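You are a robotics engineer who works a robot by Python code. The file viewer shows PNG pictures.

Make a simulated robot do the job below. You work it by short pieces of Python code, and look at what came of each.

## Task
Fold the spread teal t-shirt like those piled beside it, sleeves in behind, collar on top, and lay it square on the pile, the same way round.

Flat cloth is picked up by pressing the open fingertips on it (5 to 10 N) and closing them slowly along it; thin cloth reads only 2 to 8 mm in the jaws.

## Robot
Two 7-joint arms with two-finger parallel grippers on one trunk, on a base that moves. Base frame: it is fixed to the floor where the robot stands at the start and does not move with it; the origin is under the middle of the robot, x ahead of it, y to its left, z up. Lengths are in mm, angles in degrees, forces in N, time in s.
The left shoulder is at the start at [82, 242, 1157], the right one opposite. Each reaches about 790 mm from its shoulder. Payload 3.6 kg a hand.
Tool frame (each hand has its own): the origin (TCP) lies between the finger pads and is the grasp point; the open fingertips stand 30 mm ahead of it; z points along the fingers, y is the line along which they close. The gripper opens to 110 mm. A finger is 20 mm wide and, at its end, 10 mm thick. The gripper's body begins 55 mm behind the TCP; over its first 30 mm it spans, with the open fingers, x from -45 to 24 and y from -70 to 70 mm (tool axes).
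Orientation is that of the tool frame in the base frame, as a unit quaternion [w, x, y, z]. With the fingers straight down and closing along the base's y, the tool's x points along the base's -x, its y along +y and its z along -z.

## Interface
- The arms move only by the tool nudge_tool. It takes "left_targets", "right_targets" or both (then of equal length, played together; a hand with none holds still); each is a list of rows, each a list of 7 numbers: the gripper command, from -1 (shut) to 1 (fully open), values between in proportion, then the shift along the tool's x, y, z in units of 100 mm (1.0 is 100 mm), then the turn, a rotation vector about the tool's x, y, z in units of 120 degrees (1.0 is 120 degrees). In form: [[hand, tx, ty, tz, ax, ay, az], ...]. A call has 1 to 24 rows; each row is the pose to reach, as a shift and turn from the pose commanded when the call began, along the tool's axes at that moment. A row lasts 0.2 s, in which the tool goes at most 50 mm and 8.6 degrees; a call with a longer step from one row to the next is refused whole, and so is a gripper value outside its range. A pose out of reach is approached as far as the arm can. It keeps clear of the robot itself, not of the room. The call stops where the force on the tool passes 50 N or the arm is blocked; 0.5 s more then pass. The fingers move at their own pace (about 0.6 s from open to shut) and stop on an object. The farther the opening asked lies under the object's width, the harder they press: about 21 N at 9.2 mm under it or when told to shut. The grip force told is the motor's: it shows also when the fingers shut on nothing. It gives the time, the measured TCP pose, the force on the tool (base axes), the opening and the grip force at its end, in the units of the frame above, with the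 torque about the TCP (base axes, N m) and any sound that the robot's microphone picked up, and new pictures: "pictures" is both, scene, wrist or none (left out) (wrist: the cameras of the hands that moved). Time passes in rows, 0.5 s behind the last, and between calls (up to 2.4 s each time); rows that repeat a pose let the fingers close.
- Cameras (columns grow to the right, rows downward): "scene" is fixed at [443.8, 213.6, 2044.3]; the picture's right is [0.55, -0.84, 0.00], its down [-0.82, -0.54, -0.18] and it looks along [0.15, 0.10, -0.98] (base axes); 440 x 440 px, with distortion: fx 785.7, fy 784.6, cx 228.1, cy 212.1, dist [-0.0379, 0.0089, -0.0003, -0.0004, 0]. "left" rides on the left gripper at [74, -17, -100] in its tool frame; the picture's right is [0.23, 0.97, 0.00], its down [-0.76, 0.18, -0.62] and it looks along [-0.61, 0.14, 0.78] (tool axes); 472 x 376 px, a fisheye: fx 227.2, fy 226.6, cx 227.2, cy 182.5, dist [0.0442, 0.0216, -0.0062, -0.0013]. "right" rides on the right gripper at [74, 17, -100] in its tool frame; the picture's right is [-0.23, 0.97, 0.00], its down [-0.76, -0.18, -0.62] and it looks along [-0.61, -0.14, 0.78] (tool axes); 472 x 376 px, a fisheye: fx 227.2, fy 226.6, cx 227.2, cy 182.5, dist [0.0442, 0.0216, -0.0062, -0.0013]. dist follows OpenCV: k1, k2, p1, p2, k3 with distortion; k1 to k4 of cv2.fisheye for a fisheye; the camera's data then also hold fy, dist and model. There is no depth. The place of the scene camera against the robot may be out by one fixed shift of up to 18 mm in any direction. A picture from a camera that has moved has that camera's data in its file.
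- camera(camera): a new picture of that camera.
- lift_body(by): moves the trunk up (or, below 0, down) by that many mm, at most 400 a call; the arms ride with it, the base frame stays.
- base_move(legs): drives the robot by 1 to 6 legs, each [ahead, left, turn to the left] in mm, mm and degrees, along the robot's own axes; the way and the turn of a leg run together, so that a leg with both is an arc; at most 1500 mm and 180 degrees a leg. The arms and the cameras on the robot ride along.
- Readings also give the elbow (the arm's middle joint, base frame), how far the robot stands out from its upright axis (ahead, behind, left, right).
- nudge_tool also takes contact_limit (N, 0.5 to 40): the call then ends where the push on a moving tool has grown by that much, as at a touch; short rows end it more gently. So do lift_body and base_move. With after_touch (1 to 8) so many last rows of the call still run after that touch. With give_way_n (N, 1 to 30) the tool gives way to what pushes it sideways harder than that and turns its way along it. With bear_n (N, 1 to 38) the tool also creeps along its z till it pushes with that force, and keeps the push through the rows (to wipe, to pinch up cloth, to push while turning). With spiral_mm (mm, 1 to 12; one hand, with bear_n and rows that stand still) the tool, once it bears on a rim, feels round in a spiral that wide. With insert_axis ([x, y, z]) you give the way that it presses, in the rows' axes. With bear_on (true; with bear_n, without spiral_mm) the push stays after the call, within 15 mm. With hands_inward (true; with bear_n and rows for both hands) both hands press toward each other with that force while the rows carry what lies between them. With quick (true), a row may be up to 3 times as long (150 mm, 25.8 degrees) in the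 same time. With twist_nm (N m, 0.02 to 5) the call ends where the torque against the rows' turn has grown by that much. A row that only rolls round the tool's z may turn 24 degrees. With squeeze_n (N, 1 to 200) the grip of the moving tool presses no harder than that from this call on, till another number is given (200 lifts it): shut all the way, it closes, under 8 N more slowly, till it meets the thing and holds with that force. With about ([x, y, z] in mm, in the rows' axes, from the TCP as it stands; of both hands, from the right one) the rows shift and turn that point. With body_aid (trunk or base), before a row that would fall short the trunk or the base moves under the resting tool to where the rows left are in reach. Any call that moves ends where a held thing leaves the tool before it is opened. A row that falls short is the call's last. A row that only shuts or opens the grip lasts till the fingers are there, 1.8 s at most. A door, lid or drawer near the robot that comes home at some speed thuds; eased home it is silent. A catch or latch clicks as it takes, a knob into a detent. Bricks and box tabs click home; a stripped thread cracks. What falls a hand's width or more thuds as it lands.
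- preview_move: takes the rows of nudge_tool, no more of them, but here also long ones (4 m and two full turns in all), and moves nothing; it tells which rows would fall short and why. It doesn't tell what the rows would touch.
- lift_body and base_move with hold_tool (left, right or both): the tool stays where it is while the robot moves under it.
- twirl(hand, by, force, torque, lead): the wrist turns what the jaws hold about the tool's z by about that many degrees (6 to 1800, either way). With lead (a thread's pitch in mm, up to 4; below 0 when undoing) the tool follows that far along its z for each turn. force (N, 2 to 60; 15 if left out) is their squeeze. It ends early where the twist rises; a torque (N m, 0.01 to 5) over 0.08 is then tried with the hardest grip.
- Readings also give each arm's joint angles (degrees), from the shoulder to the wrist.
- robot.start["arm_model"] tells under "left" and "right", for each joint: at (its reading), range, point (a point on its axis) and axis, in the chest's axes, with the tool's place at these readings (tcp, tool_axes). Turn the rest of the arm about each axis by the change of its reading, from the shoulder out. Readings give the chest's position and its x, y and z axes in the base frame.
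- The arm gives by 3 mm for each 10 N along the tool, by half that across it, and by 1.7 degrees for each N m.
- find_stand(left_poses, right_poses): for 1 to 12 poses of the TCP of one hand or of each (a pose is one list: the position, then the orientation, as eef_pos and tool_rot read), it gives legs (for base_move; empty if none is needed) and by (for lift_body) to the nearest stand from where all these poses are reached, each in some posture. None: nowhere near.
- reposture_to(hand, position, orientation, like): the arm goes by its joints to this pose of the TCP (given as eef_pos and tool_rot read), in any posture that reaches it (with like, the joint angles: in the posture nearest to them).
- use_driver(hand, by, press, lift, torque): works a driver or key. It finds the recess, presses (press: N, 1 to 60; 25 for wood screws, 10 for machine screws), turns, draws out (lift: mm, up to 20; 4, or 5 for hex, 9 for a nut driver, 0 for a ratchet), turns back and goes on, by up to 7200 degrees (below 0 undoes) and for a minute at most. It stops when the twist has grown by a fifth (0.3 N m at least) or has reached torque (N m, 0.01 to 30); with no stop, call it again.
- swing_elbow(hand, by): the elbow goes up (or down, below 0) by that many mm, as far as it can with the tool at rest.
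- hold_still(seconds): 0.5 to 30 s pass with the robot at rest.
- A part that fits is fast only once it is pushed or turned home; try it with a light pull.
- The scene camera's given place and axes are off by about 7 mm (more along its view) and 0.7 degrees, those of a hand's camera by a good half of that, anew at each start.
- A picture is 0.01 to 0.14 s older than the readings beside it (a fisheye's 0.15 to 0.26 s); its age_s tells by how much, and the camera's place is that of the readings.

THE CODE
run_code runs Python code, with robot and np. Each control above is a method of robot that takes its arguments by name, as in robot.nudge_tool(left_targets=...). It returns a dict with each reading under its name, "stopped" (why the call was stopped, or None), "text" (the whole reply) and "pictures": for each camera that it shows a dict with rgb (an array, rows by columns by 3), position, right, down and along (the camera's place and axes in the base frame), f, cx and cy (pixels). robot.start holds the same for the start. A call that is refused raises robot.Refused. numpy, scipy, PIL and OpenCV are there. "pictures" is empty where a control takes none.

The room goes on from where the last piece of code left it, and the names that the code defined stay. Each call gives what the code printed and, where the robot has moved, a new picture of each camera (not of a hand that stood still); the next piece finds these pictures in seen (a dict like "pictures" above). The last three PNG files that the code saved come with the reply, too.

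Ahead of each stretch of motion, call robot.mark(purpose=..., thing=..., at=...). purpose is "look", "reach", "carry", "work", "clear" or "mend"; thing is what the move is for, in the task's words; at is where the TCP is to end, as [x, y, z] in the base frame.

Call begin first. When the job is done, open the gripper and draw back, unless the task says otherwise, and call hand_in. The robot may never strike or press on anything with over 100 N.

Request:
begin()

```text
The code runs in /workdir/runs/start0.
t: 0.0
left_eef_pos: [367.1, 438.4, 1065.0]
left_tool_rot: [0.004, -0.003, 1.0, 0.004]
left_wrist_force: [0.0, 0.0, 0.0]
left_moment: [0.0, 0.0, 0.0]
left_gripper_width: 110.0
left_finger_force: 0.1
left_joint angles: [55.4, 87.4, -24.7, 118.3, 152.1, -140.2, 85.4]
left_elbow: [119.1, 553.1, 1156.8]
right_eef_pos: [343.5, 47.5, 1120.3]
right_tool_rot: [-0.004, -0.003, 1.0, -0.002]
right_wrist_force: [0.0, 0.0, 0.0]
right_moment: [0.0, 0.0, 0.0]
right_gripper_width: 110.0
right_finger_force: 0.0
right_joint angles: [133.6, 5.2, -93.1, 102.9, -87.7, 100.3, -116.6]
right_elbow: [343.1, -240.9, 1328.9]
trunk travel left (down, up): [-273.0, 490.0]
robot x, y, heading: [-1.1, -1.6, 0.2]
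stands out: [420.0, 270.0, 620.0, 310.0]
chest position: [62.8, 0.3, 1159.8]
chest axes: [[0.9849, 0.0, -0.1732], [0.0, 1.0, -0.0002], [0.1732, 0.0002, 0.9849]]
at 0 s; pictures: scene, right, left
```

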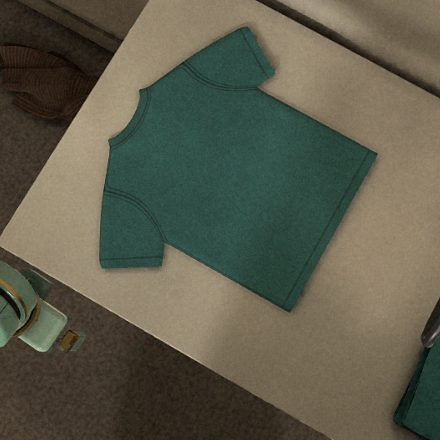

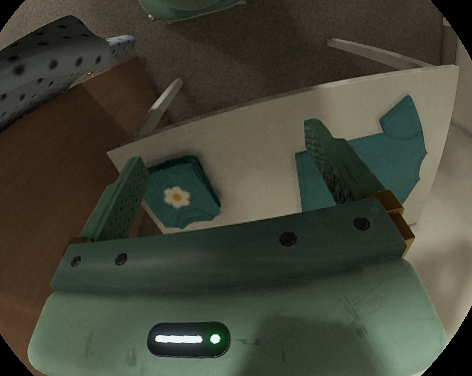

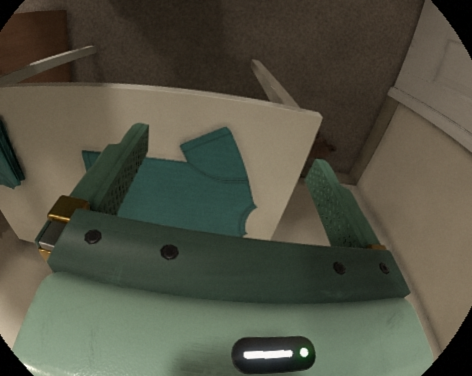

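```python
import cv2, json
from PIL import Image
s=robot.start
print(s.keys())
for k,v in s.items():
    if k not in('pictures','text'): print(k, v)
for c,p in s['pictures'].items():
    print(c,{k:v for k,v in p.items() if k!='rgb'})
    im=Image.fromarray(p['rgb']); im=im.resize((im.width*3,im.height*3),Image.LANCZOS); im.save(f'{c}0.png')
```

```text
dict_keys(['stopped', 'text', 't', 'left_eef_pos', 'left_tool_rot', 'left_wrist_force', 'left_moment', 'left_gripper_width', 'left_finger_force', 'left_joint angles', 'left_elbow', 'right_eef_pos', 'right_tool_rot', 'right_wrist_force', 'right_moment', 'right_gripper_width', 'right_finger_force', 'right_joint angles', 'right_elbow', 'trunk travel left (down, up)', 'robot x, y, heading', 'stands out', 'chest position', 'chest axes', 'pictures', 'arm_model'])
stopped None
t 0.0
left_eef_pos [367.1, 438.4, 1065.0]
left_tool_rot [0.004, -0.003, 1.0, 0.004]
left_wrist_force [0.0, 0.0, 0.0]
left_moment [0.0, 0.0, 0.0]
left_gripper_width 110.0
left_finger_force 0.1
left_joint angles [55.4, 87.4, -24.7, 118.3, 152.1, -140.2, 85.4]
left_elbow [119.1, 553.1, 1156.8]
right_eef_pos [343.5, 47.5, 1120.3]
right_tool_rot [-0.004, -0.003, 1.0, -0.002]
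right_wrist_force [0.0, 0.0, 0.0]
right_moment [0.0, 0.0, 0.0]
right_gripper_width 110.0
right_finger_force 0.0
right_joint angles [133.6, 5.2, -93.1, 102.9, -87.7, 100.3, -116.6]
right_elbow [343.1, -240.9, 1328.9]
trunk travel left (down, up) [-273.0, 490.0]
robot x, y, heading [-1.1, -1.6, 0.2]
stands out [420.0, 270.0, 620.0, 310.0]
chest position [62.8, 0.3, 1159.8]
chest axes [[0.9849, 0.0, -0.1732], [0.0, 1.0, -0.0002], [0.1732, 0.0002, 0.9849]]
arm_model {'left': {'at': [55.41, 87.43, -24.65, 118.31, 152.12, -140.17, 85.43], 'range': [[-66.0, 170.0], [-23.0, 147.0], [-147.0, 147.0], [2.0, 144.0], [-164.0, 164.0], [-164.0, 164.0], [-172.0, 172.0]], 'point': [[19.4, 173.4, 0.2], [19.4, 241.4, 0.2], [22.9, 334.9, -2.1], [56.0, 552.6, 7.3], [136.8, 532.8, 56.4], [281.5, 436.8, 147.0], [291.4, 437.1, 92.9]], 'axis': [[0.0, -1.0, -0.0002], [0.5673, -0.0002, 0.8235], [-0.0369, -0.999, 0.0252], [0.511, -0.0406, -0.8586], [-0.7386, 0.4903, -0.4627], [-0.9386, -0.0763, 0.3364], [-0.1798, -0.0066, 0.9837]], 'slides': [False, False, False, False, False, False, False], 'tcp': [315.7, 438.0, -39.9], 'tool_axes': [[-0.9837, -0.0047, -0.1798], [-0.0058, 1.0, 0.0057], [0.1798, 0.0066, -0.9837]]}, 'right': {'at': [133.64, 5.21, -93.12, 102.9, -87.67, 100.34, -116.56], 'range': [[-66.0, 170.0], [-23.0, 147.0], [-147.0, 147.0], [2.0, 144.0], [-164.0, 164.0], [-164.0, 164.0], [-172.0, 172.0]], 'point': [[19.4, -173.9, 0.2], [19.4, -242.0, 0.1], [86.9, -250.5, 64.5], [247.2, -241.3, 215.4], [262.8, -146.2, 223.0], [251.0, 47.6, 197.4], [260.2, 47.4, 143.2]], 'axis': [[0.0, -1.0, -0.0002], [0.6905, 0.0002, -0.7234], [0.7204, -0.0909, 0.6876], [-0.6859, 0.0541, 0.7257], [-0.0603, 0.9896, -0.1307], [-0.6818, 0.3814, -0.6243], [0.1673, -0.0033, -0.9859]], 'slides': [False, False, False, False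, False, False, False], 'tcp': [282.8, 46.9, 10.1], 'tool_axes': [[-0.9859, -0.0053, -0.1672], [-0.0047, 1.0, -0.0041], [0.1673, -0.0033, -0.9859]]}}
scene {'position': array([ 443.8,  213.6, 2044.3]), 'right': array([ 0.5496, -0.8354,  0.    ]), 'down': array([-0.8211, -0.5401, -0.1845]), 'along': array([ 0.1541,  0.1014, -0.9828]), 'f': 785.7, 'cx': 228.1, 'cy': 212.1, 'fy': 784.6, 'dist': array([-0.0379,  0.0089, -0.0003, -0.0004,  0.    ]), 'model': 'radial', 'age_s': 0.096}
right {'position': array([ 270.9,   64.2, 1220.6]), 'right': array([ 0.2214,  0.9751, -0.005 ]), 'down': array([ 0.7663, -0.1708,  0.6194]), 'along': array([ 0.6032, -0.1409, -0.7851]), 'f': 227.2, 'cx': 227.2, 'cy': 182.5, 'fy': 226.6, 'dist': array([ 0.0442,  0.0216, -0.0062, -0.0013]), 'model': 'fisheye', 'age_s': 0.213}
left {'position': array([ 293.4,  420.3, 1164.6]), 'right': array([-0.2325,  0.9726,  0.0043]), 'down': array([0.7565, 0.178 , 0.6293]), 'along': array([ 0.6113,  0.1496, -0.7772]), 'f': 227.2, 'cx': 227.2, 'cy': 182.5, 'fy': 226.6, 'dist': array([ 0.0442,  0.0216, -0.0062, -0.0013]), 'model': 'fisheye', 'age_s': 0.198}
at 0 s; pictures: scene0.png, right0.png, left0.png
```

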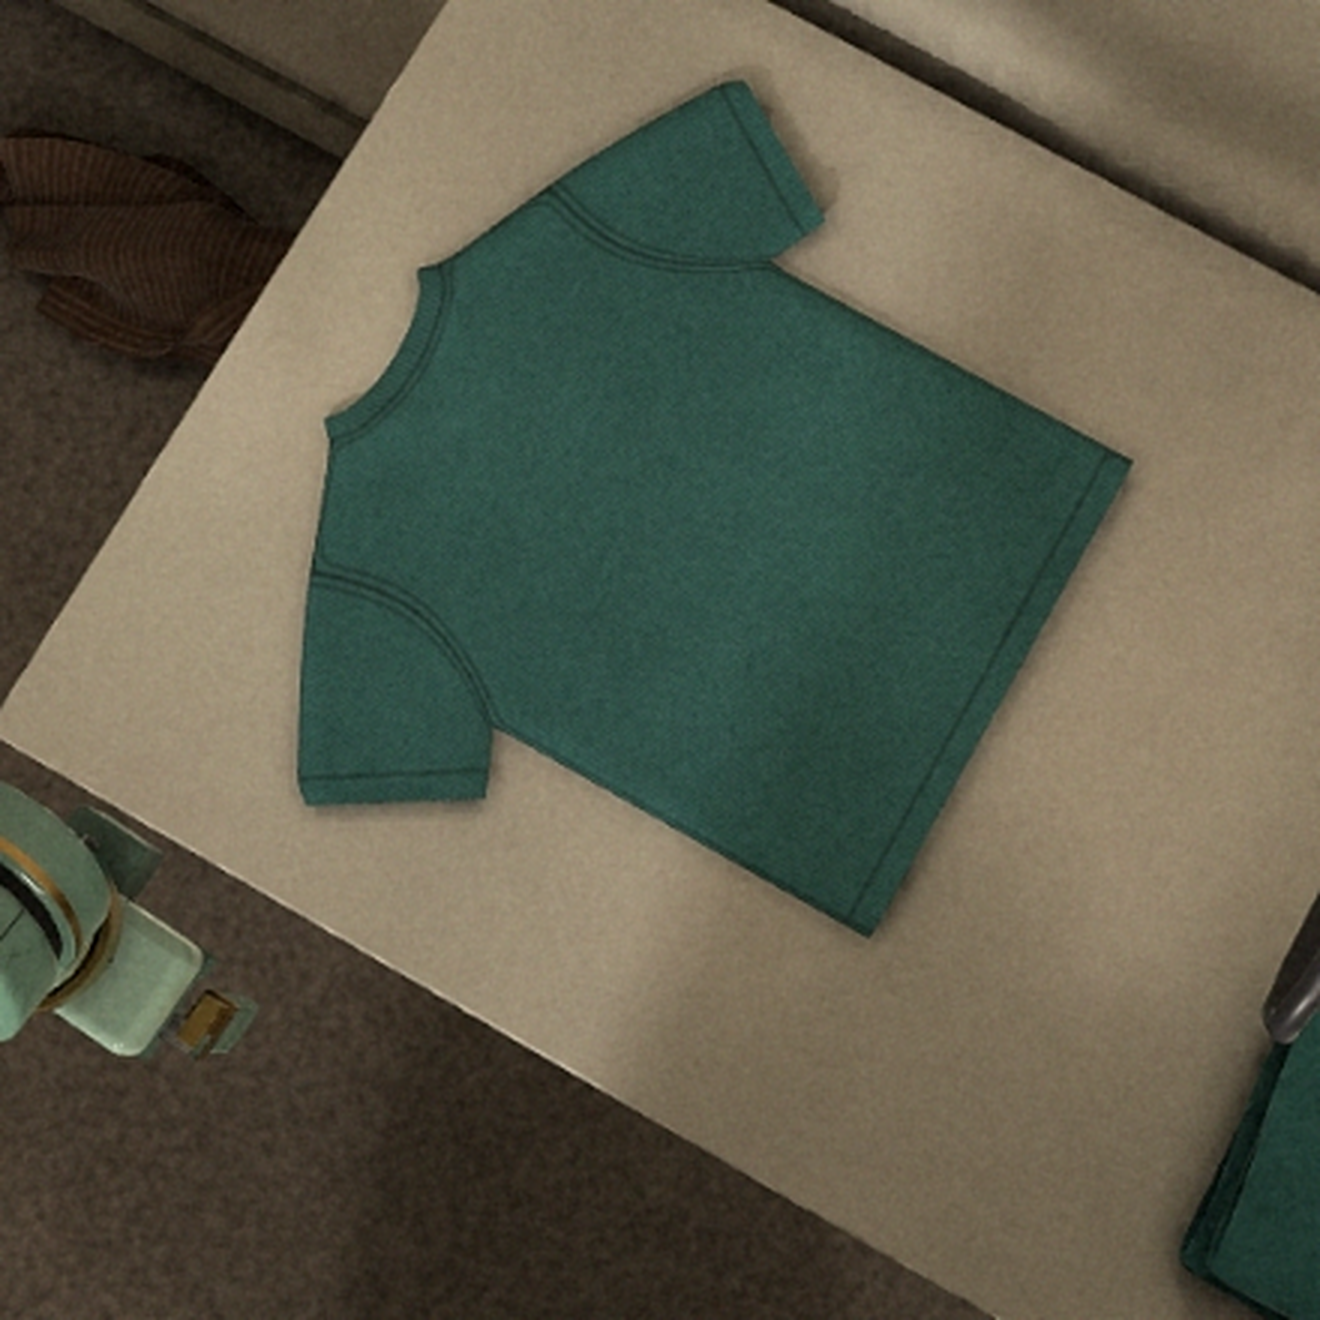

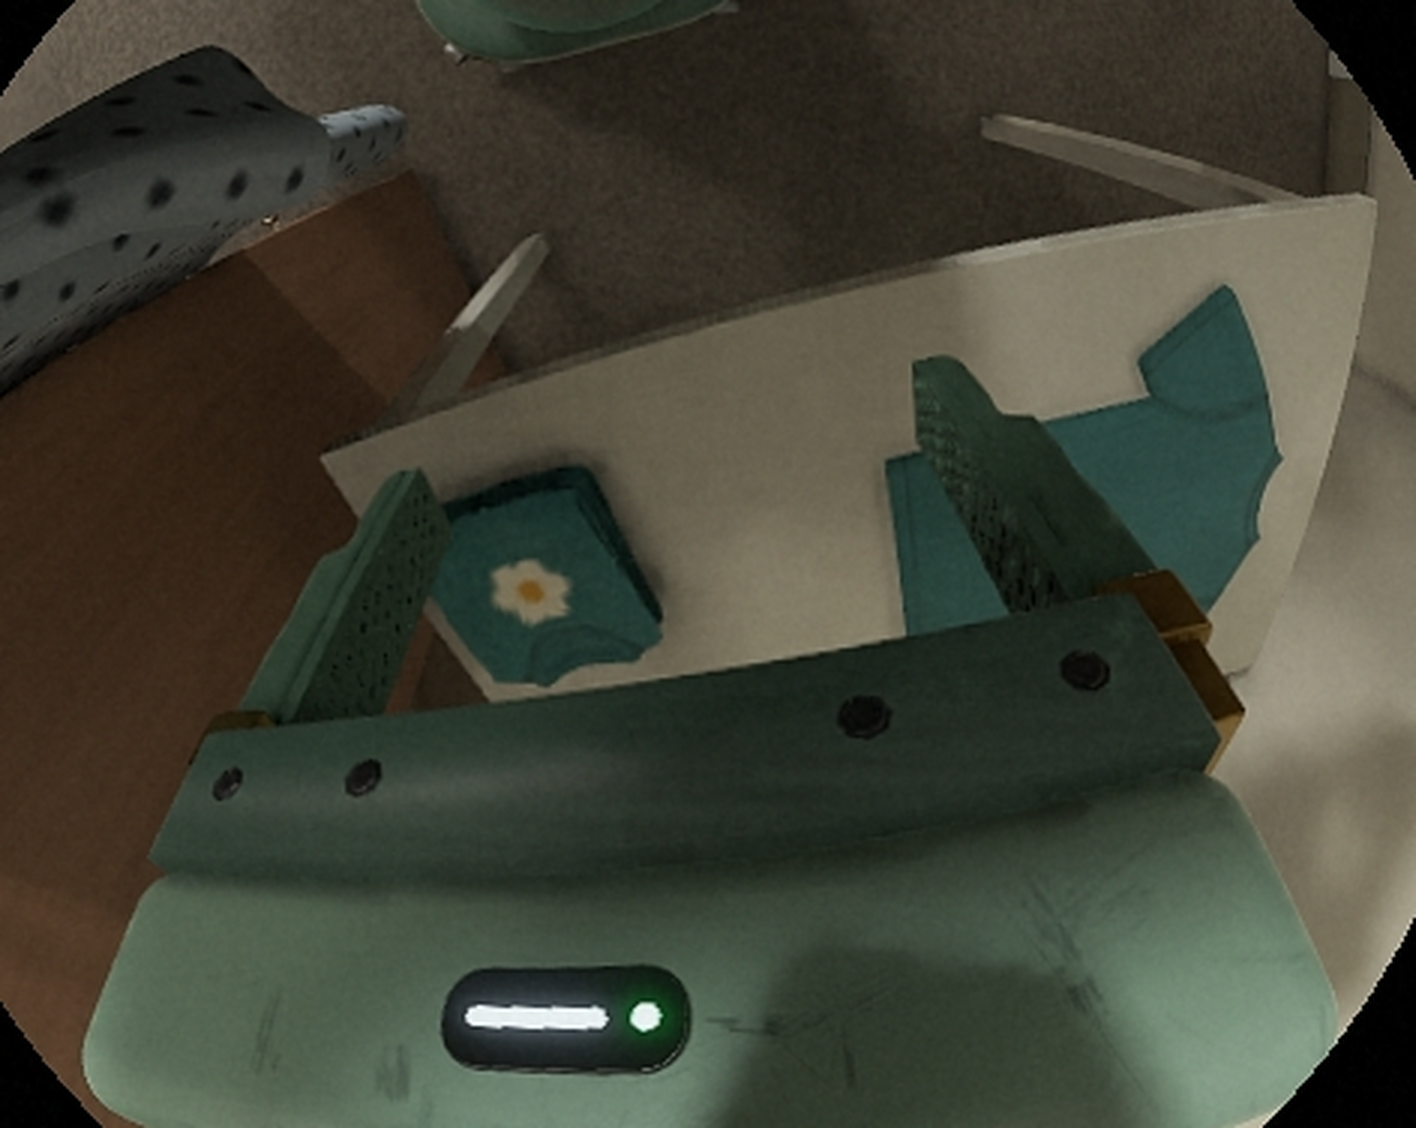

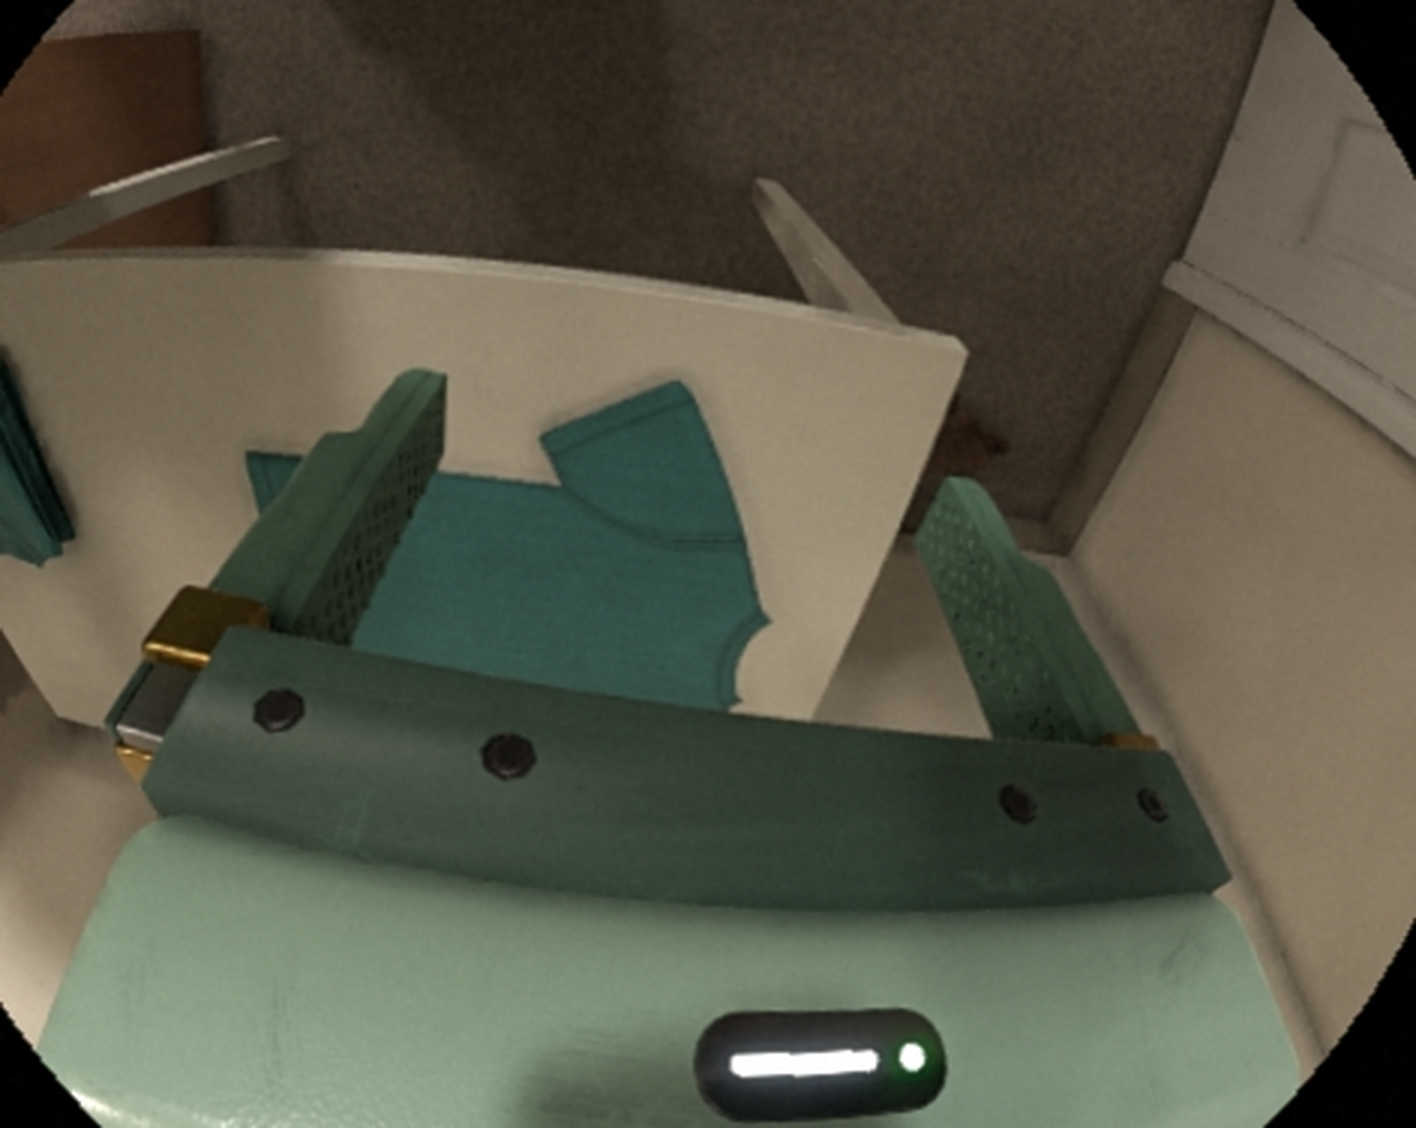

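```python
def Rcam(p): return np.array([p['right'],p['down'],p['along']],float)
def Kmat(p): return np.array([[p['f'],0,p['cx']],[0,p.get('fy',p['f']),p['cy']],[0,0,1.]])
def ray(p,uv):
    uv=np.array(uv,float).reshape(-1,1,2)
    if p['model']=='fisheye':
        n=cv2.fisheye.undistortPoints(uv,Kmat(p),np.array(p['dist'],float)).reshape(-1,2)
    else:
        n=cv2.undistortPoints(uv,Kmat(p),np.array(p['dist'],float)).reshape(-1,2)
    d=np.c_[n,np.ones(len(n))]@Rcam(p)
    return d/np.linalg.norm(d,axis=1,keepdims=True)
def onz(p,uv,z):
    d=ray(p,uv); o=np.array(p['position'],float)
    return o+d*((z-o[2])/d[:,2])[:,None]
def proj(p,P):
    P=np.array(P,float).reshape(-1,3)
    c=(P-np.array(p['position']))@Rcam(p).T
    K=Kmat(p); D=np.array(p['dist'],float)
    if p['model']=='fisheye':
        r=np.hypot(c[:,0],c[:,1]); th=np.arctan2(r,c[:,2])
        td=th*(1+D[0]*th**2+D[1]*th**4+D[2]*th**6+D[3]*th**8)
        s=td/np.maximum(r,1e-9); x=c[:,0]*s; y=c[:,1]*s
        x[th>1.45]=1e3
    else:
        a=c[:,0]/c[:,2]; b=c[:,1]/c[:,2]; r2=a*a+b*b
        k=1+D[0]*r2+D[1]*r2**2+D[4]*r2**3
        x=a*k+2*D[2]*a*b+D[3]*(r2+2*a*a); y=b*k+D[2]*(r2+2*b*b)+2*D[3]*a*b
    return np.c_[K[0,0]*x+K[0,2],K[1,1]*y+K[1,2]]
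def tri(obs):
    A=np.zeros((3,3));b=np.zeros(3); L=[]
    for p,uv in obs:
        d=ray(p,uv)[0]; o=np.array(p['position']); M=np.eye(3)-np.outer(d,d); A+=M; b+=M@o; L.append((M,o))
    X=np.linalg.solve(A,b)
    return X,[round(float(np.linalg.norm(M@(X-o))),1) for M,o in L]
P0=s['pictures']; S,Rr,Ll=P0['scene'],P0['right'],P0['left']
f=lambda u,v:((u+.5)/3-.5,(v+.5)/3-.5)
pts={'hem near':[(S,f(871,938)),(Rr,f(886,460)),(Ll,f(247,452))],
'pit near':[(S,f(494,727)),(Rr,f(1147,398)),(Ll,f(560,486))],
'cuff low':[(S,f(486,798)),(Rr,f(1139,359)),(Ll,f(540,437))],
'cuff top':[(S,f(303,803)),(Rr,f(1227,285)),(Ll,f(680,380))],
'collar near':[(S,f(325,418)),(Rr,f(1282,458)),(Ll,f(771,622))],
'collar far':[(S,f(418,268)),(Rr,f(1260,538)),(Ll,f(742,702))],
'table corner':[(Rr,f(1374,203)),(Ll,f(966,352))]}
for k,o in pts.items():
    print(k,tri(o), tri(o[-2:]))
```

```text
hem near (array([565.31108355, 165.79384594, 781.57039405]), [7.9, 10.8, 11.6]) (array([576.07841997, 160.37533956, 770.42581809]), [9.2, 9.2])
pit near (array([551.57049414, 398.33569987, 773.22609557]), [9.6, 10.9, 12.2]) (array([562.90621037, 398.52438958, 761.50089691]), [9.5, 9.5])
cuff low (array([515.06629147, 381.13375892, 775.24745371]), [7.3, 9.7, 11.9]) (array([522.19381194, 380.49283567, 767.51942774]), [9.7, 9.7])
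cuff top (array([459.63532215, 462.8485801 , 769.50314963]), [8.7, 7.7, 10.6]) (array([466.04639457, 462.93990834, 762.15960668]), [7.8, 7.8])
collar near (array([642.36132404, 577.66812697, 773.24175094]), [6.9, 12.0, 13.2]) (array([655.06845251, 583.84357802, 761.86808838]), [11.5, 11.5])
collar far (array([742.19932676, 583.03041996, 775.8010823 ]), [6.6, 13.4, 13.8]) (array([756.25764886, 588.56796734, 765.44602356]), [12.7, 12.7])
table corner (array([405.65383853, 652.65204718, 736.96188163]), [6.7, 6.7]) (array([405.65383853, 652.65204718, 736.96188163]), [6.7, 6.7])
at 0 s; pictures: none, as the robot has not moved
```

```python
def topdown(p,z,xr=(350,1050),yr=(-550,750),s=1.0,grid=50,marks=()):
    xs=np.arange(xr[1],xr[0],-1/s); ys=np.arange(yr[1],yr[0],-1/s)
    X,Y=np.meshgrid(xs,ys,indexing='ij')
    uv=proj(p,np.c_[X.ravel(),Y.ravel(),np.full(X.size,z)]).astype(np.float32)
    im=cv2.remap(np.ascontiguousarray(p['rgb']),uv[:,0].reshape(X.shape),uv[:,1].reshape(X.shape),cv2.INTER_CUBIC)
    im=(255*(np.clip(im/255.*1.25,0,1))**0.8).astype(np.uint8)
    if grid:
        ov=im.copy()
        for x in range(int(np.ceil(xr[0]/grid))*grid,int(xr[1])+1,grid):
            r=int(round((xr[1]-x)*s)); cv2.line(ov,(0,r),(im.shape[1],r),(255,255,255),1)
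        for y in range(int(np.ceil(yr[0]/grid))*grid,int(yr[1])+1,grid):
            c=int(round((yr[1]-y)*s)); cv2.line(ov,(c,0),(c,im.shape[0]),(255,255,255),1)
        im=cv2.addWeighted(ov,0.25,im,0.75,0)
        for x in range(int(np.ceil(xr[0]/grid))*grid,int(xr[1])+1,grid):
            r=int(round((xr[1]-x)*s)); cv2.putText(im,str(x),(2,r-2),0,0.4,(255,255,0),1)
        for y in range(int(np.ceil(yr[0]/grid))*grid,int(yr[1])+1,grid):
            c=int(round((yr[1]-y)*s)); cv2.putText(im,str(y),(c+2,12),0,0.4,(255,255,0),1)
    for m in marks:
        cv2.drawMarker(im,(int(round((yr[1]-m[1])*s)),int(round((xr[1]-m[0])*s))),(255,0,0),cv2.MARKER_CROSS,10,1)
    return im
for c in P0: Image.fromarray(topdown(P0[c],765,xr=(330,1080))).save(f'td_{c}.png')
```

```text
at 0 s; pictures: td_scene.png, td_right.png, td_left.png
```

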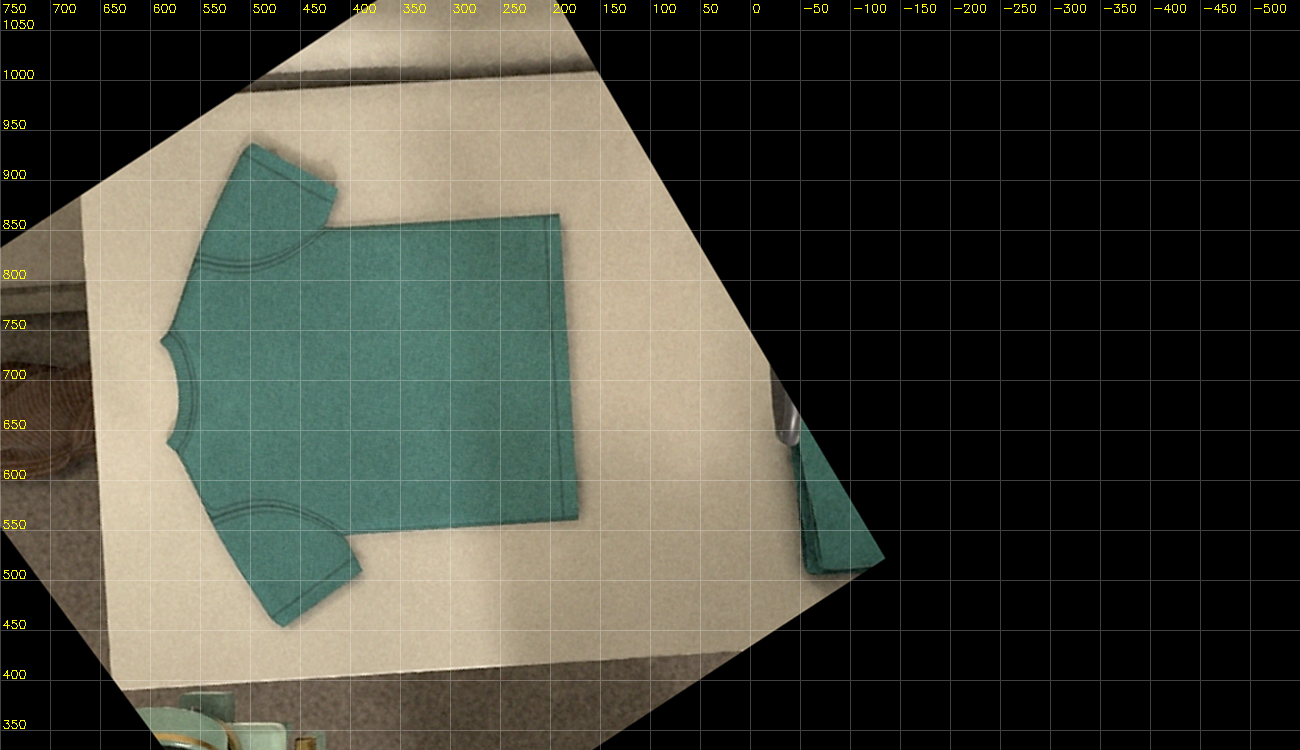

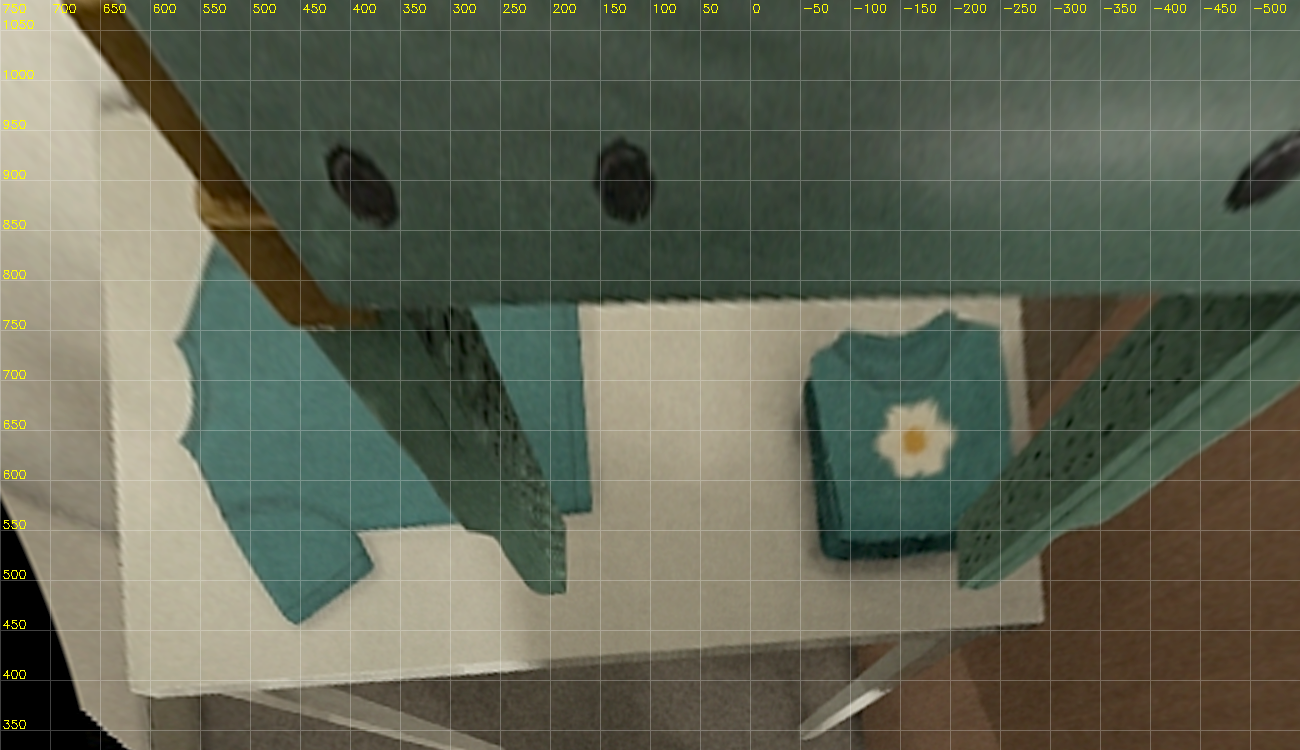

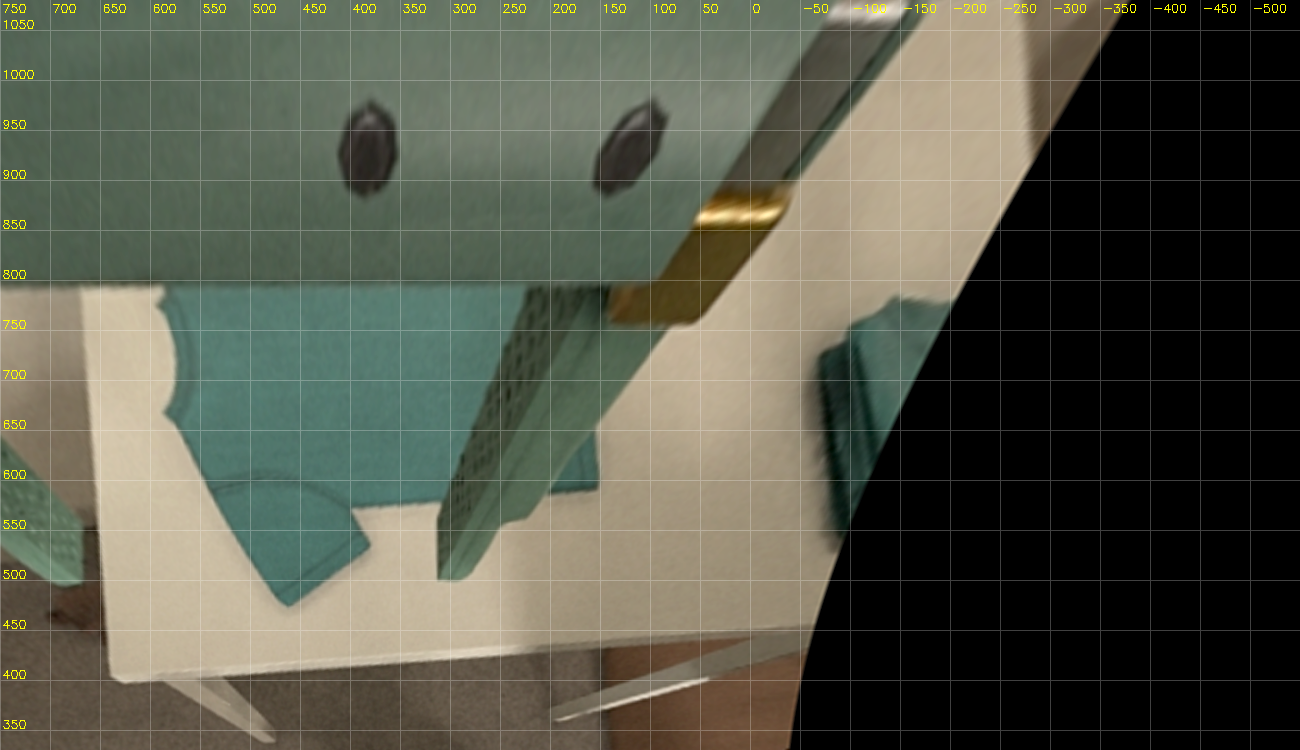

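```python
import time
from scipy.spatial.transform import Rotation as Rot
print('left cam floor pts')
for n,uv in {'corner':(1047,522),'skirt':(1165,290),'door':(1185,262),'door2':(1272,5),'legL':(765,183),'legR':(285,150),'cab':(198,33)}.items():
    print(n,onz(Ll,f(*uv),0).round())
print('right cam floor pts')
for n,uv in {'legL':(985,128),'legR':(540,240),'cab':(412,172),'cab2':(505,372),'base1':(500,62),'base2':(720,10),'base3':(425,10),'skirt':(1327,120)}.items():
    print(n,onz(Rr,f(*uv),0).round())
for z in (600,800,1000): print(z,onz(Rr,[f(245,255),f(405,125),f(215,48),f(0,395),f(0,150)],z).round())
def Rq(q): return Rot.from_quat([q[1],q[2],q[3],q[0]])
def qR(R):
    q=R.as_quat(); return [q[3],q[0],q[1],q[2]]
DOWN=Rot.from_matrix(np.diag([-1.,1,-1]))
def ori(yaw=0,tilt=0,roll=0):
    # yaw about base z; tilt>0: fingers point along the hand's "ahead" (-tool x); roll about tool x
    return Rot.from_euler('z',yaw,degrees=True)*Rot.from_euler('y',-tilt,degrees=True)*Rot.from_euler('x',roll,degrees=True)*DOWN
print(ori(0,30).as_matrix().round(2))
def pose(p,R): return [float(v) for v in list(p)+qR(R)]
z=800
Lp=[pose([470,455,z],ori(0,20)),pose([790,465,z],ori(0,-45)),pose([925,470,z],ori(0,-10)),pose([590,470,z],ori(0,45))]
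Rp=[pose([570,200,z],ori(0,20)),pose([710,205,z],ori(0,-45)),pose([860,215,z],ori(0,-10)),pose([700,210,z],ori(0,45))]
print(robot.find_stand(left_poses=Lp,right_poses=Rp))
print(robot.find_stand(left_poses=Lp[:2],right_poses=Rp[:2]))
```

```text
left cam floor pts
corner [[ 938. 1450.    0.]]
skirt [[ 356. 1414.    0.]]
door [[ 287. 1428.    0.]]
door2 [[-236. 1371.    0.]]
legL [[430. 596.   0.]]
legR [[ 509. -224.    0.]]
cab [[ 310. -407.    0.]]
right cam floor pts
legL [[421. 558.   0.]]
legR [[ 472. -247.    0.]]
cab [[ 284. -431.    0.]]
cab2 [[ 702. -397.    0.]]
base1 [[ 154. -221.    0.]]
base2 [[163. 143.   0.]]
base3 [[  27. -316.    0.]]
skirt [[ 416. 1356.    0.]]
600 [[ 289. -390.  600.]
 [ 235. -179.  600.]
 [  94. -331.  600.]
 [ 295. -877.  600.]
 [  48. -648.  600.]]
800 [[ 283. -243.  800.]
 [ 247. -101.  800.]
 [ 151. -204.  800.]
 [ 287. -574.  800.]
 [ 120. -418.  800.]]
1000 [[ 277.  -97. 1000.]
 [ 258.  -22. 1000.]
 [ 208.  -76. 1000.]
 [ 280. -270. 1000.]
 [ 192. -189. 1000.]]
[[-0.87  0.    0.5 ]
 [ 0.    1.    0.  ]
 [-0.5   0.   -0.87]]
{'stopped': None, 'text': 'legs: None\nby: None', 'legs': None, 'by': None, 'pictures': {}}
{'stopped': None, 'text': 'legs: None\nby: None', 'legs': None, 'by': None, 'pictures': {}}
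at 0 s; pictures: scene
```

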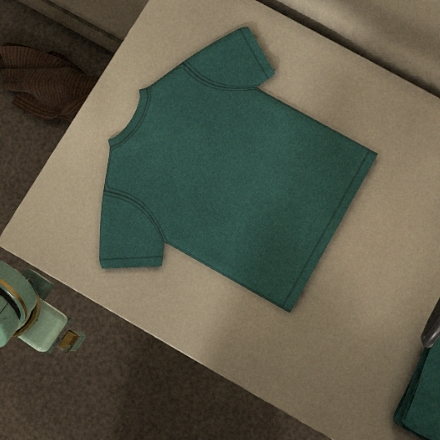

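```python
def fs(L=None,R=None):
    kw={}
    if L: kw['left_poses']=L
    if R: kw['right_poses']=R
    r=robot.find_stand(**kw); return r['legs'],r['by']
t0=time.time()
for p in Lp: print('L',np.round(p,2),fs(L=[p]))
for p in Rp: print('R',np.round(p,2),fs(R=[p]))
for t in (0,20,40):
    print(t,fs(L=[pose([470,455,z],ori(0,t)),pose([790,465,z],ori(0,0)),pose([925,470,z],ori(0,t))],R=[pose([570,200,z],ori(0,t)),pose([860,215,z],ori(0,t))]))
print(time.time()-t0)
```

```text
L [4.70e+02 4.55e+02 8.00e+02 1.70e-01 0.00e+00 9.80e-01 0.00e+00] ([], 0.0)
L [ 7.90e+02  4.65e+02  8.00e+02 -3.80e-01  0.00e+00  9.20e-01  0.00e+00] ([[300.0, 300.0, 0.0], [0.0, 0.0, -30.0]], 0.0)
L [ 9.25e+02  4.70e+02  8.00e+02 -9.00e-02  0.00e+00  1.00e+00  0.00e+00] ([[300.0, 300.0, 0.0], [0.0, 0.0, -30.0]], 0.0)
L [5.9e+02 4.7e+02 8.0e+02 3.8e-01 0.0e+00 9.2e-01 0.0e+00] ([], -100.0)
R [5.7e+02 2.0e+02 8.0e+02 1.7e-01 0.0e+00 9.8e-01 0.0e+00] ([[75.0, 75.0, 0.0], [0.0, 0.0, 15.0]], 0.0)
R [ 7.10e+02  2.05e+02  8.00e+02 -3.80e-01  0.00e+00  9.20e-01  0.00e+00] ([[150.0, 150.0, 0.0], [0.0, 0.0, 30.0]], -200.0)
R [ 8.60e+02  2.15e+02  8.00e+02 -9.00e-02  0.00e+00  1.00e+00  0.00e+00] ([[225.0, 225.0, 0.0], [0.0, 0.0, 30.0]], -100.0)
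R [7.0e+02 2.1e+02 8.0e+02 3.8e-01 0.0e+00 9.2e-01 0.0e+00] ([[75.0, 75.0, 0.0], [0.0, 0.0, 15.0]], -100.0)
0 (None, None)
20 (None, None)
40 (None, None)
1.718885898590088
at 0 s; pictures: scene
```

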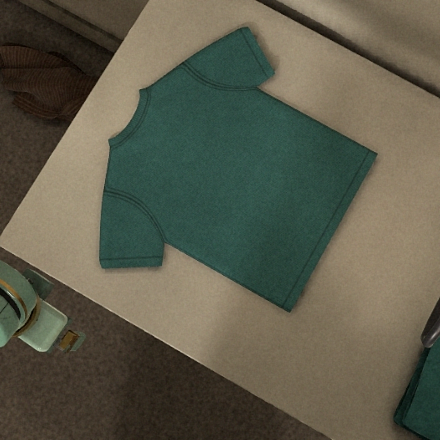

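```python
a=topdown(Rr,0,xr=(-200,700),yr=(-700,900),s=0.8,grid=100); b=topdown(Ll,0,xr=(-200,700),yr=(-700,900),s=0.8,grid=100)
Image.fromarray(np.vstack([a,b])).save('floor.png')
im=Image.fromarray(Rr['rgb'][:50,110:280]); im=im.point(lambda v:255*(v/255)**0.6).resize((170*8,50*8),Image.BICUBIC); im.save('top.png')
print(s['text'])
```

```text
t: 0.0
left_eef_pos: [367.1, 438.4, 1065.0]
left_tool_rot: [0.004, -0.003, 1.0, 0.004]
left_wrist_force: [0.0, 0.0, 0.0]
left_moment: [0.0, 0.0, 0.0]
left_gripper_width: 110.0
left_finger_force: 0.1
left_joint angles: [55.4, 87.4, -24.7, 118.3, 152.1, -140.2, 85.4]
left_elbow: [119.1, 553.1, 1156.8]
right_eef_pos: [343.5, 47.5, 1120.3]
right_tool_rot: [-0.004, -0.003, 1.0, -0.002]
right_wrist_force: [0.0, 0.0, 0.0]
right_moment: [0.0, 0.0, 0.0]
right_gripper_width: 110.0
right_finger_force: 0.0
right_joint angles: [133.6, 5.2, -93.1, 102.9, -87.7, 100.3, -116.6]
right_elbow: [343.1, -240.9, 1328.9]
trunk travel left (down, up): [-273.0, 490.0]
robot x, y, heading: [-1.1, -1.6, 0.2]
stands out: [420.0, 270.0, 620.0, 310.0]
chest position: [62.8, 0.3, 1159.8]
chest axes: [[0.9849, 0.0, -0.1732], [0.0, 1.0, -0.0002], [0.1732, 0.0002, 0.9849]]
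at 0 s; pictures: floor.png, top.png
```

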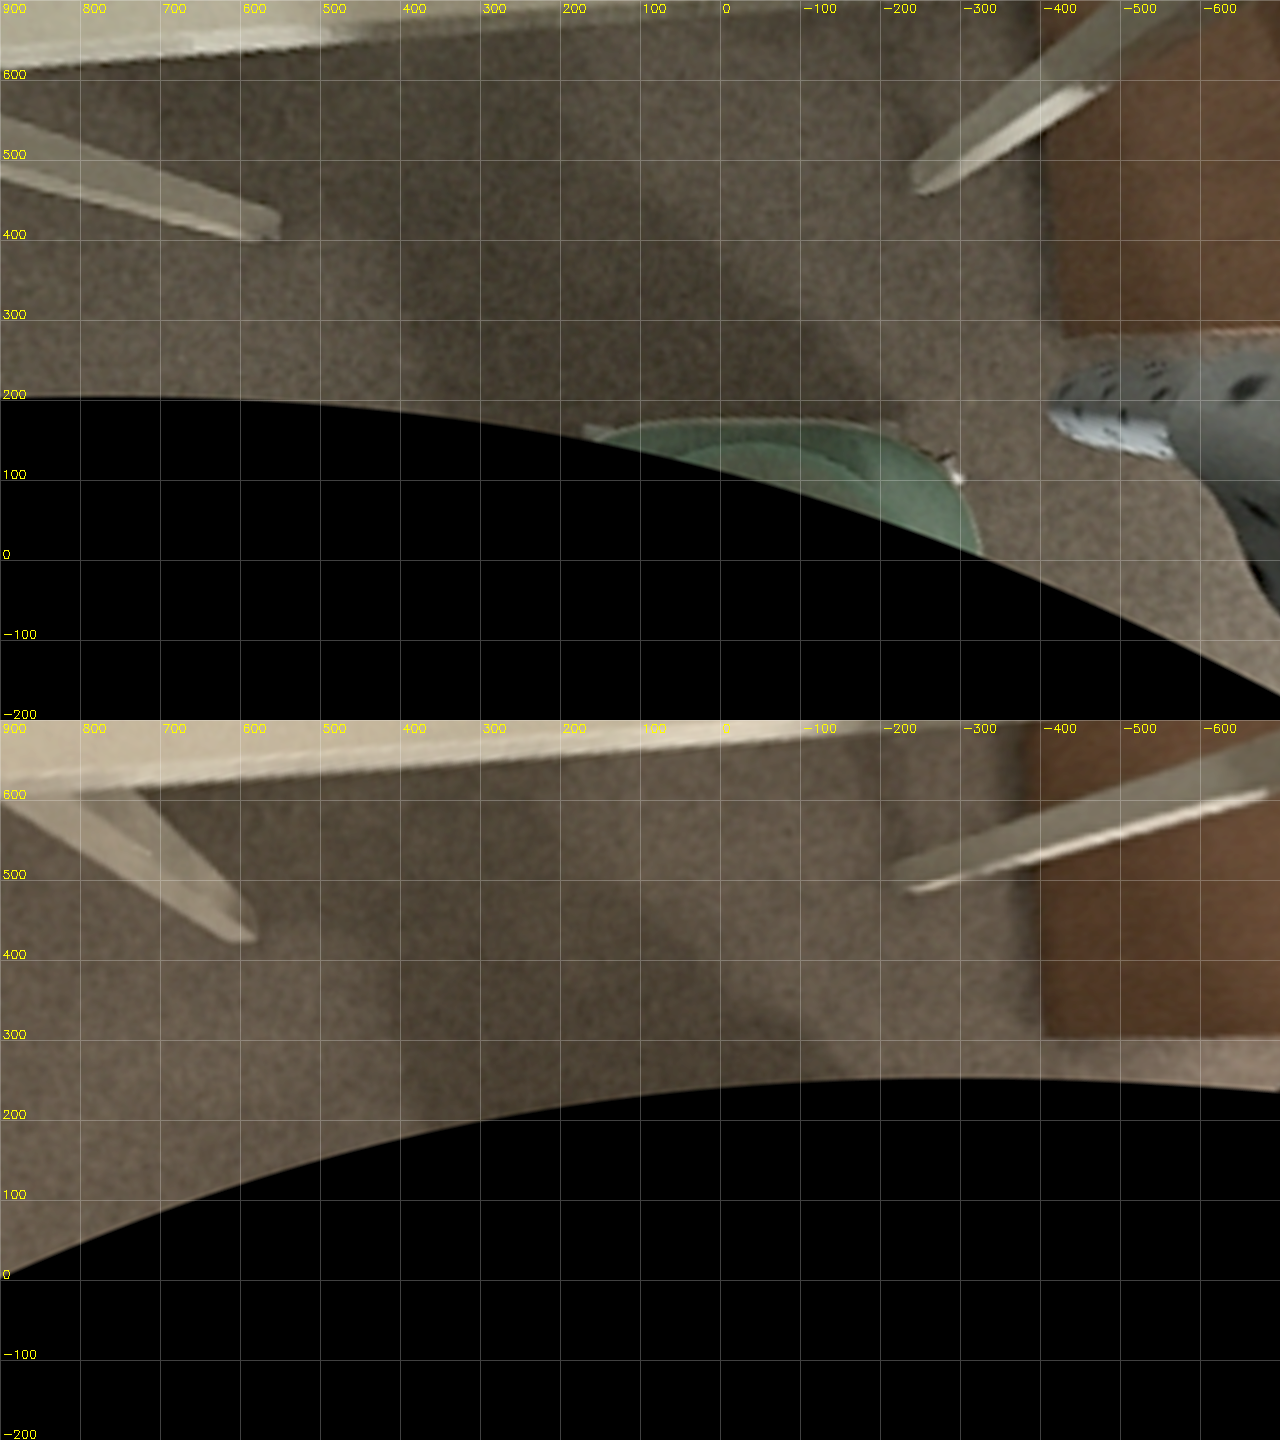

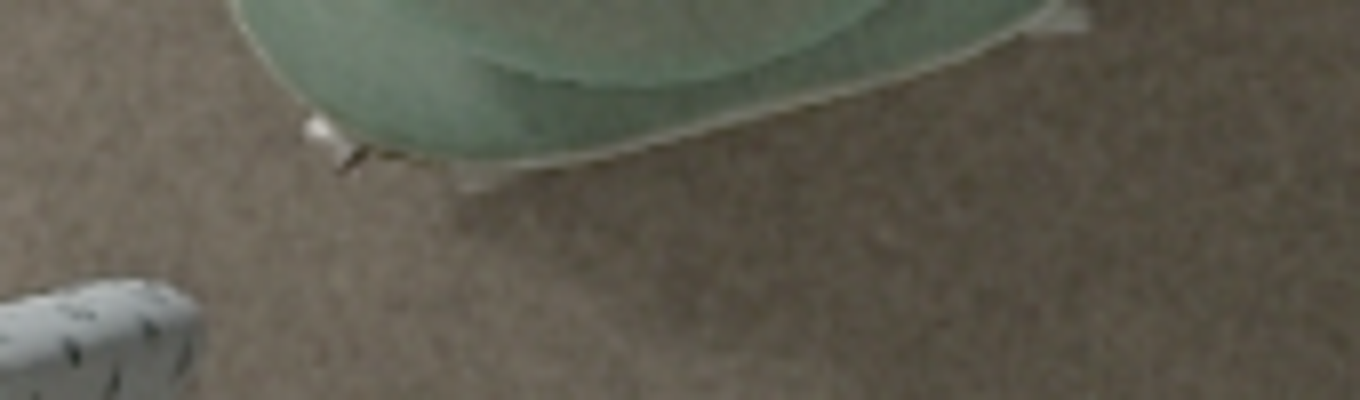

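```python
from scipy.optimize import least_squares
AM=s['arm_model']
def fk(side,q):
    m=AM[side]; R=np.eye(3); t=np.zeros(3); pts=[]; axs=[]
    for i in range(7):
        a=np.array(m['axis'][i]); a=a/np.linalg.norm(a); p=np.array(m['point'][i])
        pts.append(R@p+t); axs.append(R@a)
        Ri=Rot.from_rotvec(a*np.radians(q[i]-m['at'][i])).as_matrix()
        t=R@(p-Ri@p)+t; R=R@Ri
    return R@np.array(m['tcp'])+t, R@np.array(m['tool_axes']).T, np.array(pts), np.array(axs)
def ik(side,p,Rm,chest,q0,wreg=0.002,iters=60,marg=4):
    cp,cR=chest; pc=cR.T@(np.array(p)-cp); Rc=cR.T@Rm
    rg=np.array(AM[side]['range']); lo=rg[:,0]+marg; hi=rg[:,1]-marg
    q=np.clip(np.array(q0,float),lo,hi)
    for it in range(iters):
        t,R,pts,axs=fk(side,q)
        e=np.r_[pc-t,200*Rot.from_matrix(Rc@R.T).as_rotvec()]
        if np.linalg.norm(e)<0.3: break
        J=np.vstack([np.cross(axs,t-pts).T,200*axs.T])
        free=np.ones(7,bool)
        for k in range(3):
            Jf=J*free
            dq=np.degrees(Jf.T@np.linalg.solve(Jf@Jf.T+100*np.eye(6),e))
            bad=((q<=lo+1e-6)&(dq<0))|((q>=hi-1e-6)&(dq>0))
            if not bad.any(): break
            free&=~bad
        dq*=min(1,12/max(1e-9,abs(dq).max())); q=np.clip(q+dq,lo,hi)
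    return q,np.linalg.norm(e),cR@pts[3]+cp
def chest_of(r): return np.array(r['chest position']),np.array(r['chest axes']).T
ch=chest_of(s)
for sd in('left','right'):
    t,R,pts,axs=fk(sd,s[sd+'_joint angles']); print(ch[1]@t+ch[0], np.round(np.linalg.norm(np.diff(np.vstack([pts,t]),axis=0),axis=1)), np.linalg.norm(pts[3]-pts[1]),np.linalg.norm(pts[5]-pts[3]),np.linalg.norm(t-pts[5]))
    print((ch[1]@pts.T).T+ch[0])
r=robot.preview_move(left_targets=[[1,-4,0,2.6,0,0,0]]); print(r['text'])
r=robot.preview_move(left_targets=[[1,-3,0,2.6,0,0,0]]); print(r['text'])
r=robot.preview_move(left_targets=[[1,-2.5,0,2.6,0,0,0]]); print(r['text'])
print(r.keys())
```

```text
[ 366.84889766  438.32122131 1065.37728062] [ 68.  94. 220.  97. 196.  55. 135.] 313.4252839905615 289.4408070675866 190.00707882037878
[[  81.9417      173.70004    1156.60222   ]
 [  81.94169766  241.70004    1156.58862041]
 [  85.02487346  335.19736928 1153.66357671]
 [ 119.34397462  552.88667953 1157.03547354]
 [ 207.45947088  533.08932415 1191.3185889 ]
 [ 365.71116075  437.09556156 1255.37950144]
 [ 366.04094437  437.40299289 1200.38144365]]
[ 343.1066906    47.40834462 1120.63748832] [ 68.  94. 220.  97. 196.  55. 135.] 313.44444423662486 289.485146905459 189.98163069055678
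[[  81.9417     -173.59996    1156.67168   ]
 [  81.92432061 -241.69998    1156.58682047]
 [ 159.59648372 -250.17081694 1208.27168912]
 [ 343.68921522 -240.90168629 1329.00641344]
 [ 360.34100875 -145.79545247 1333.77791885]
 [ 344.20431904   47.99844931 1310.61752736]
 [ 343.88457612   47.83024566 1255.64236137]]
left hand would fall short: row 1 (row 1: the arm is stretched; short by 144.0 mm and 0.0 degrees; no clear posture reaches the last pose from here; it does with the base 100.0 mm ahead and 0.0 to the left and the trunk moved by -150.0; with body_aid the robot looks for a place from which the rows are in reach)
left hand would fall short: row 1 (row 1: the arm is stretched; short by 41.0 mm and 0.0 degrees; the last pose is in reach with the trunk moved by -150.0 mm; with body_aid the robot looks for a place from which the rows are in reach)
every row is in reach
dict_keys(['stopped', 'text', 'every row is in reach', 'pictures'])
at 0 s; pictures: scene
```

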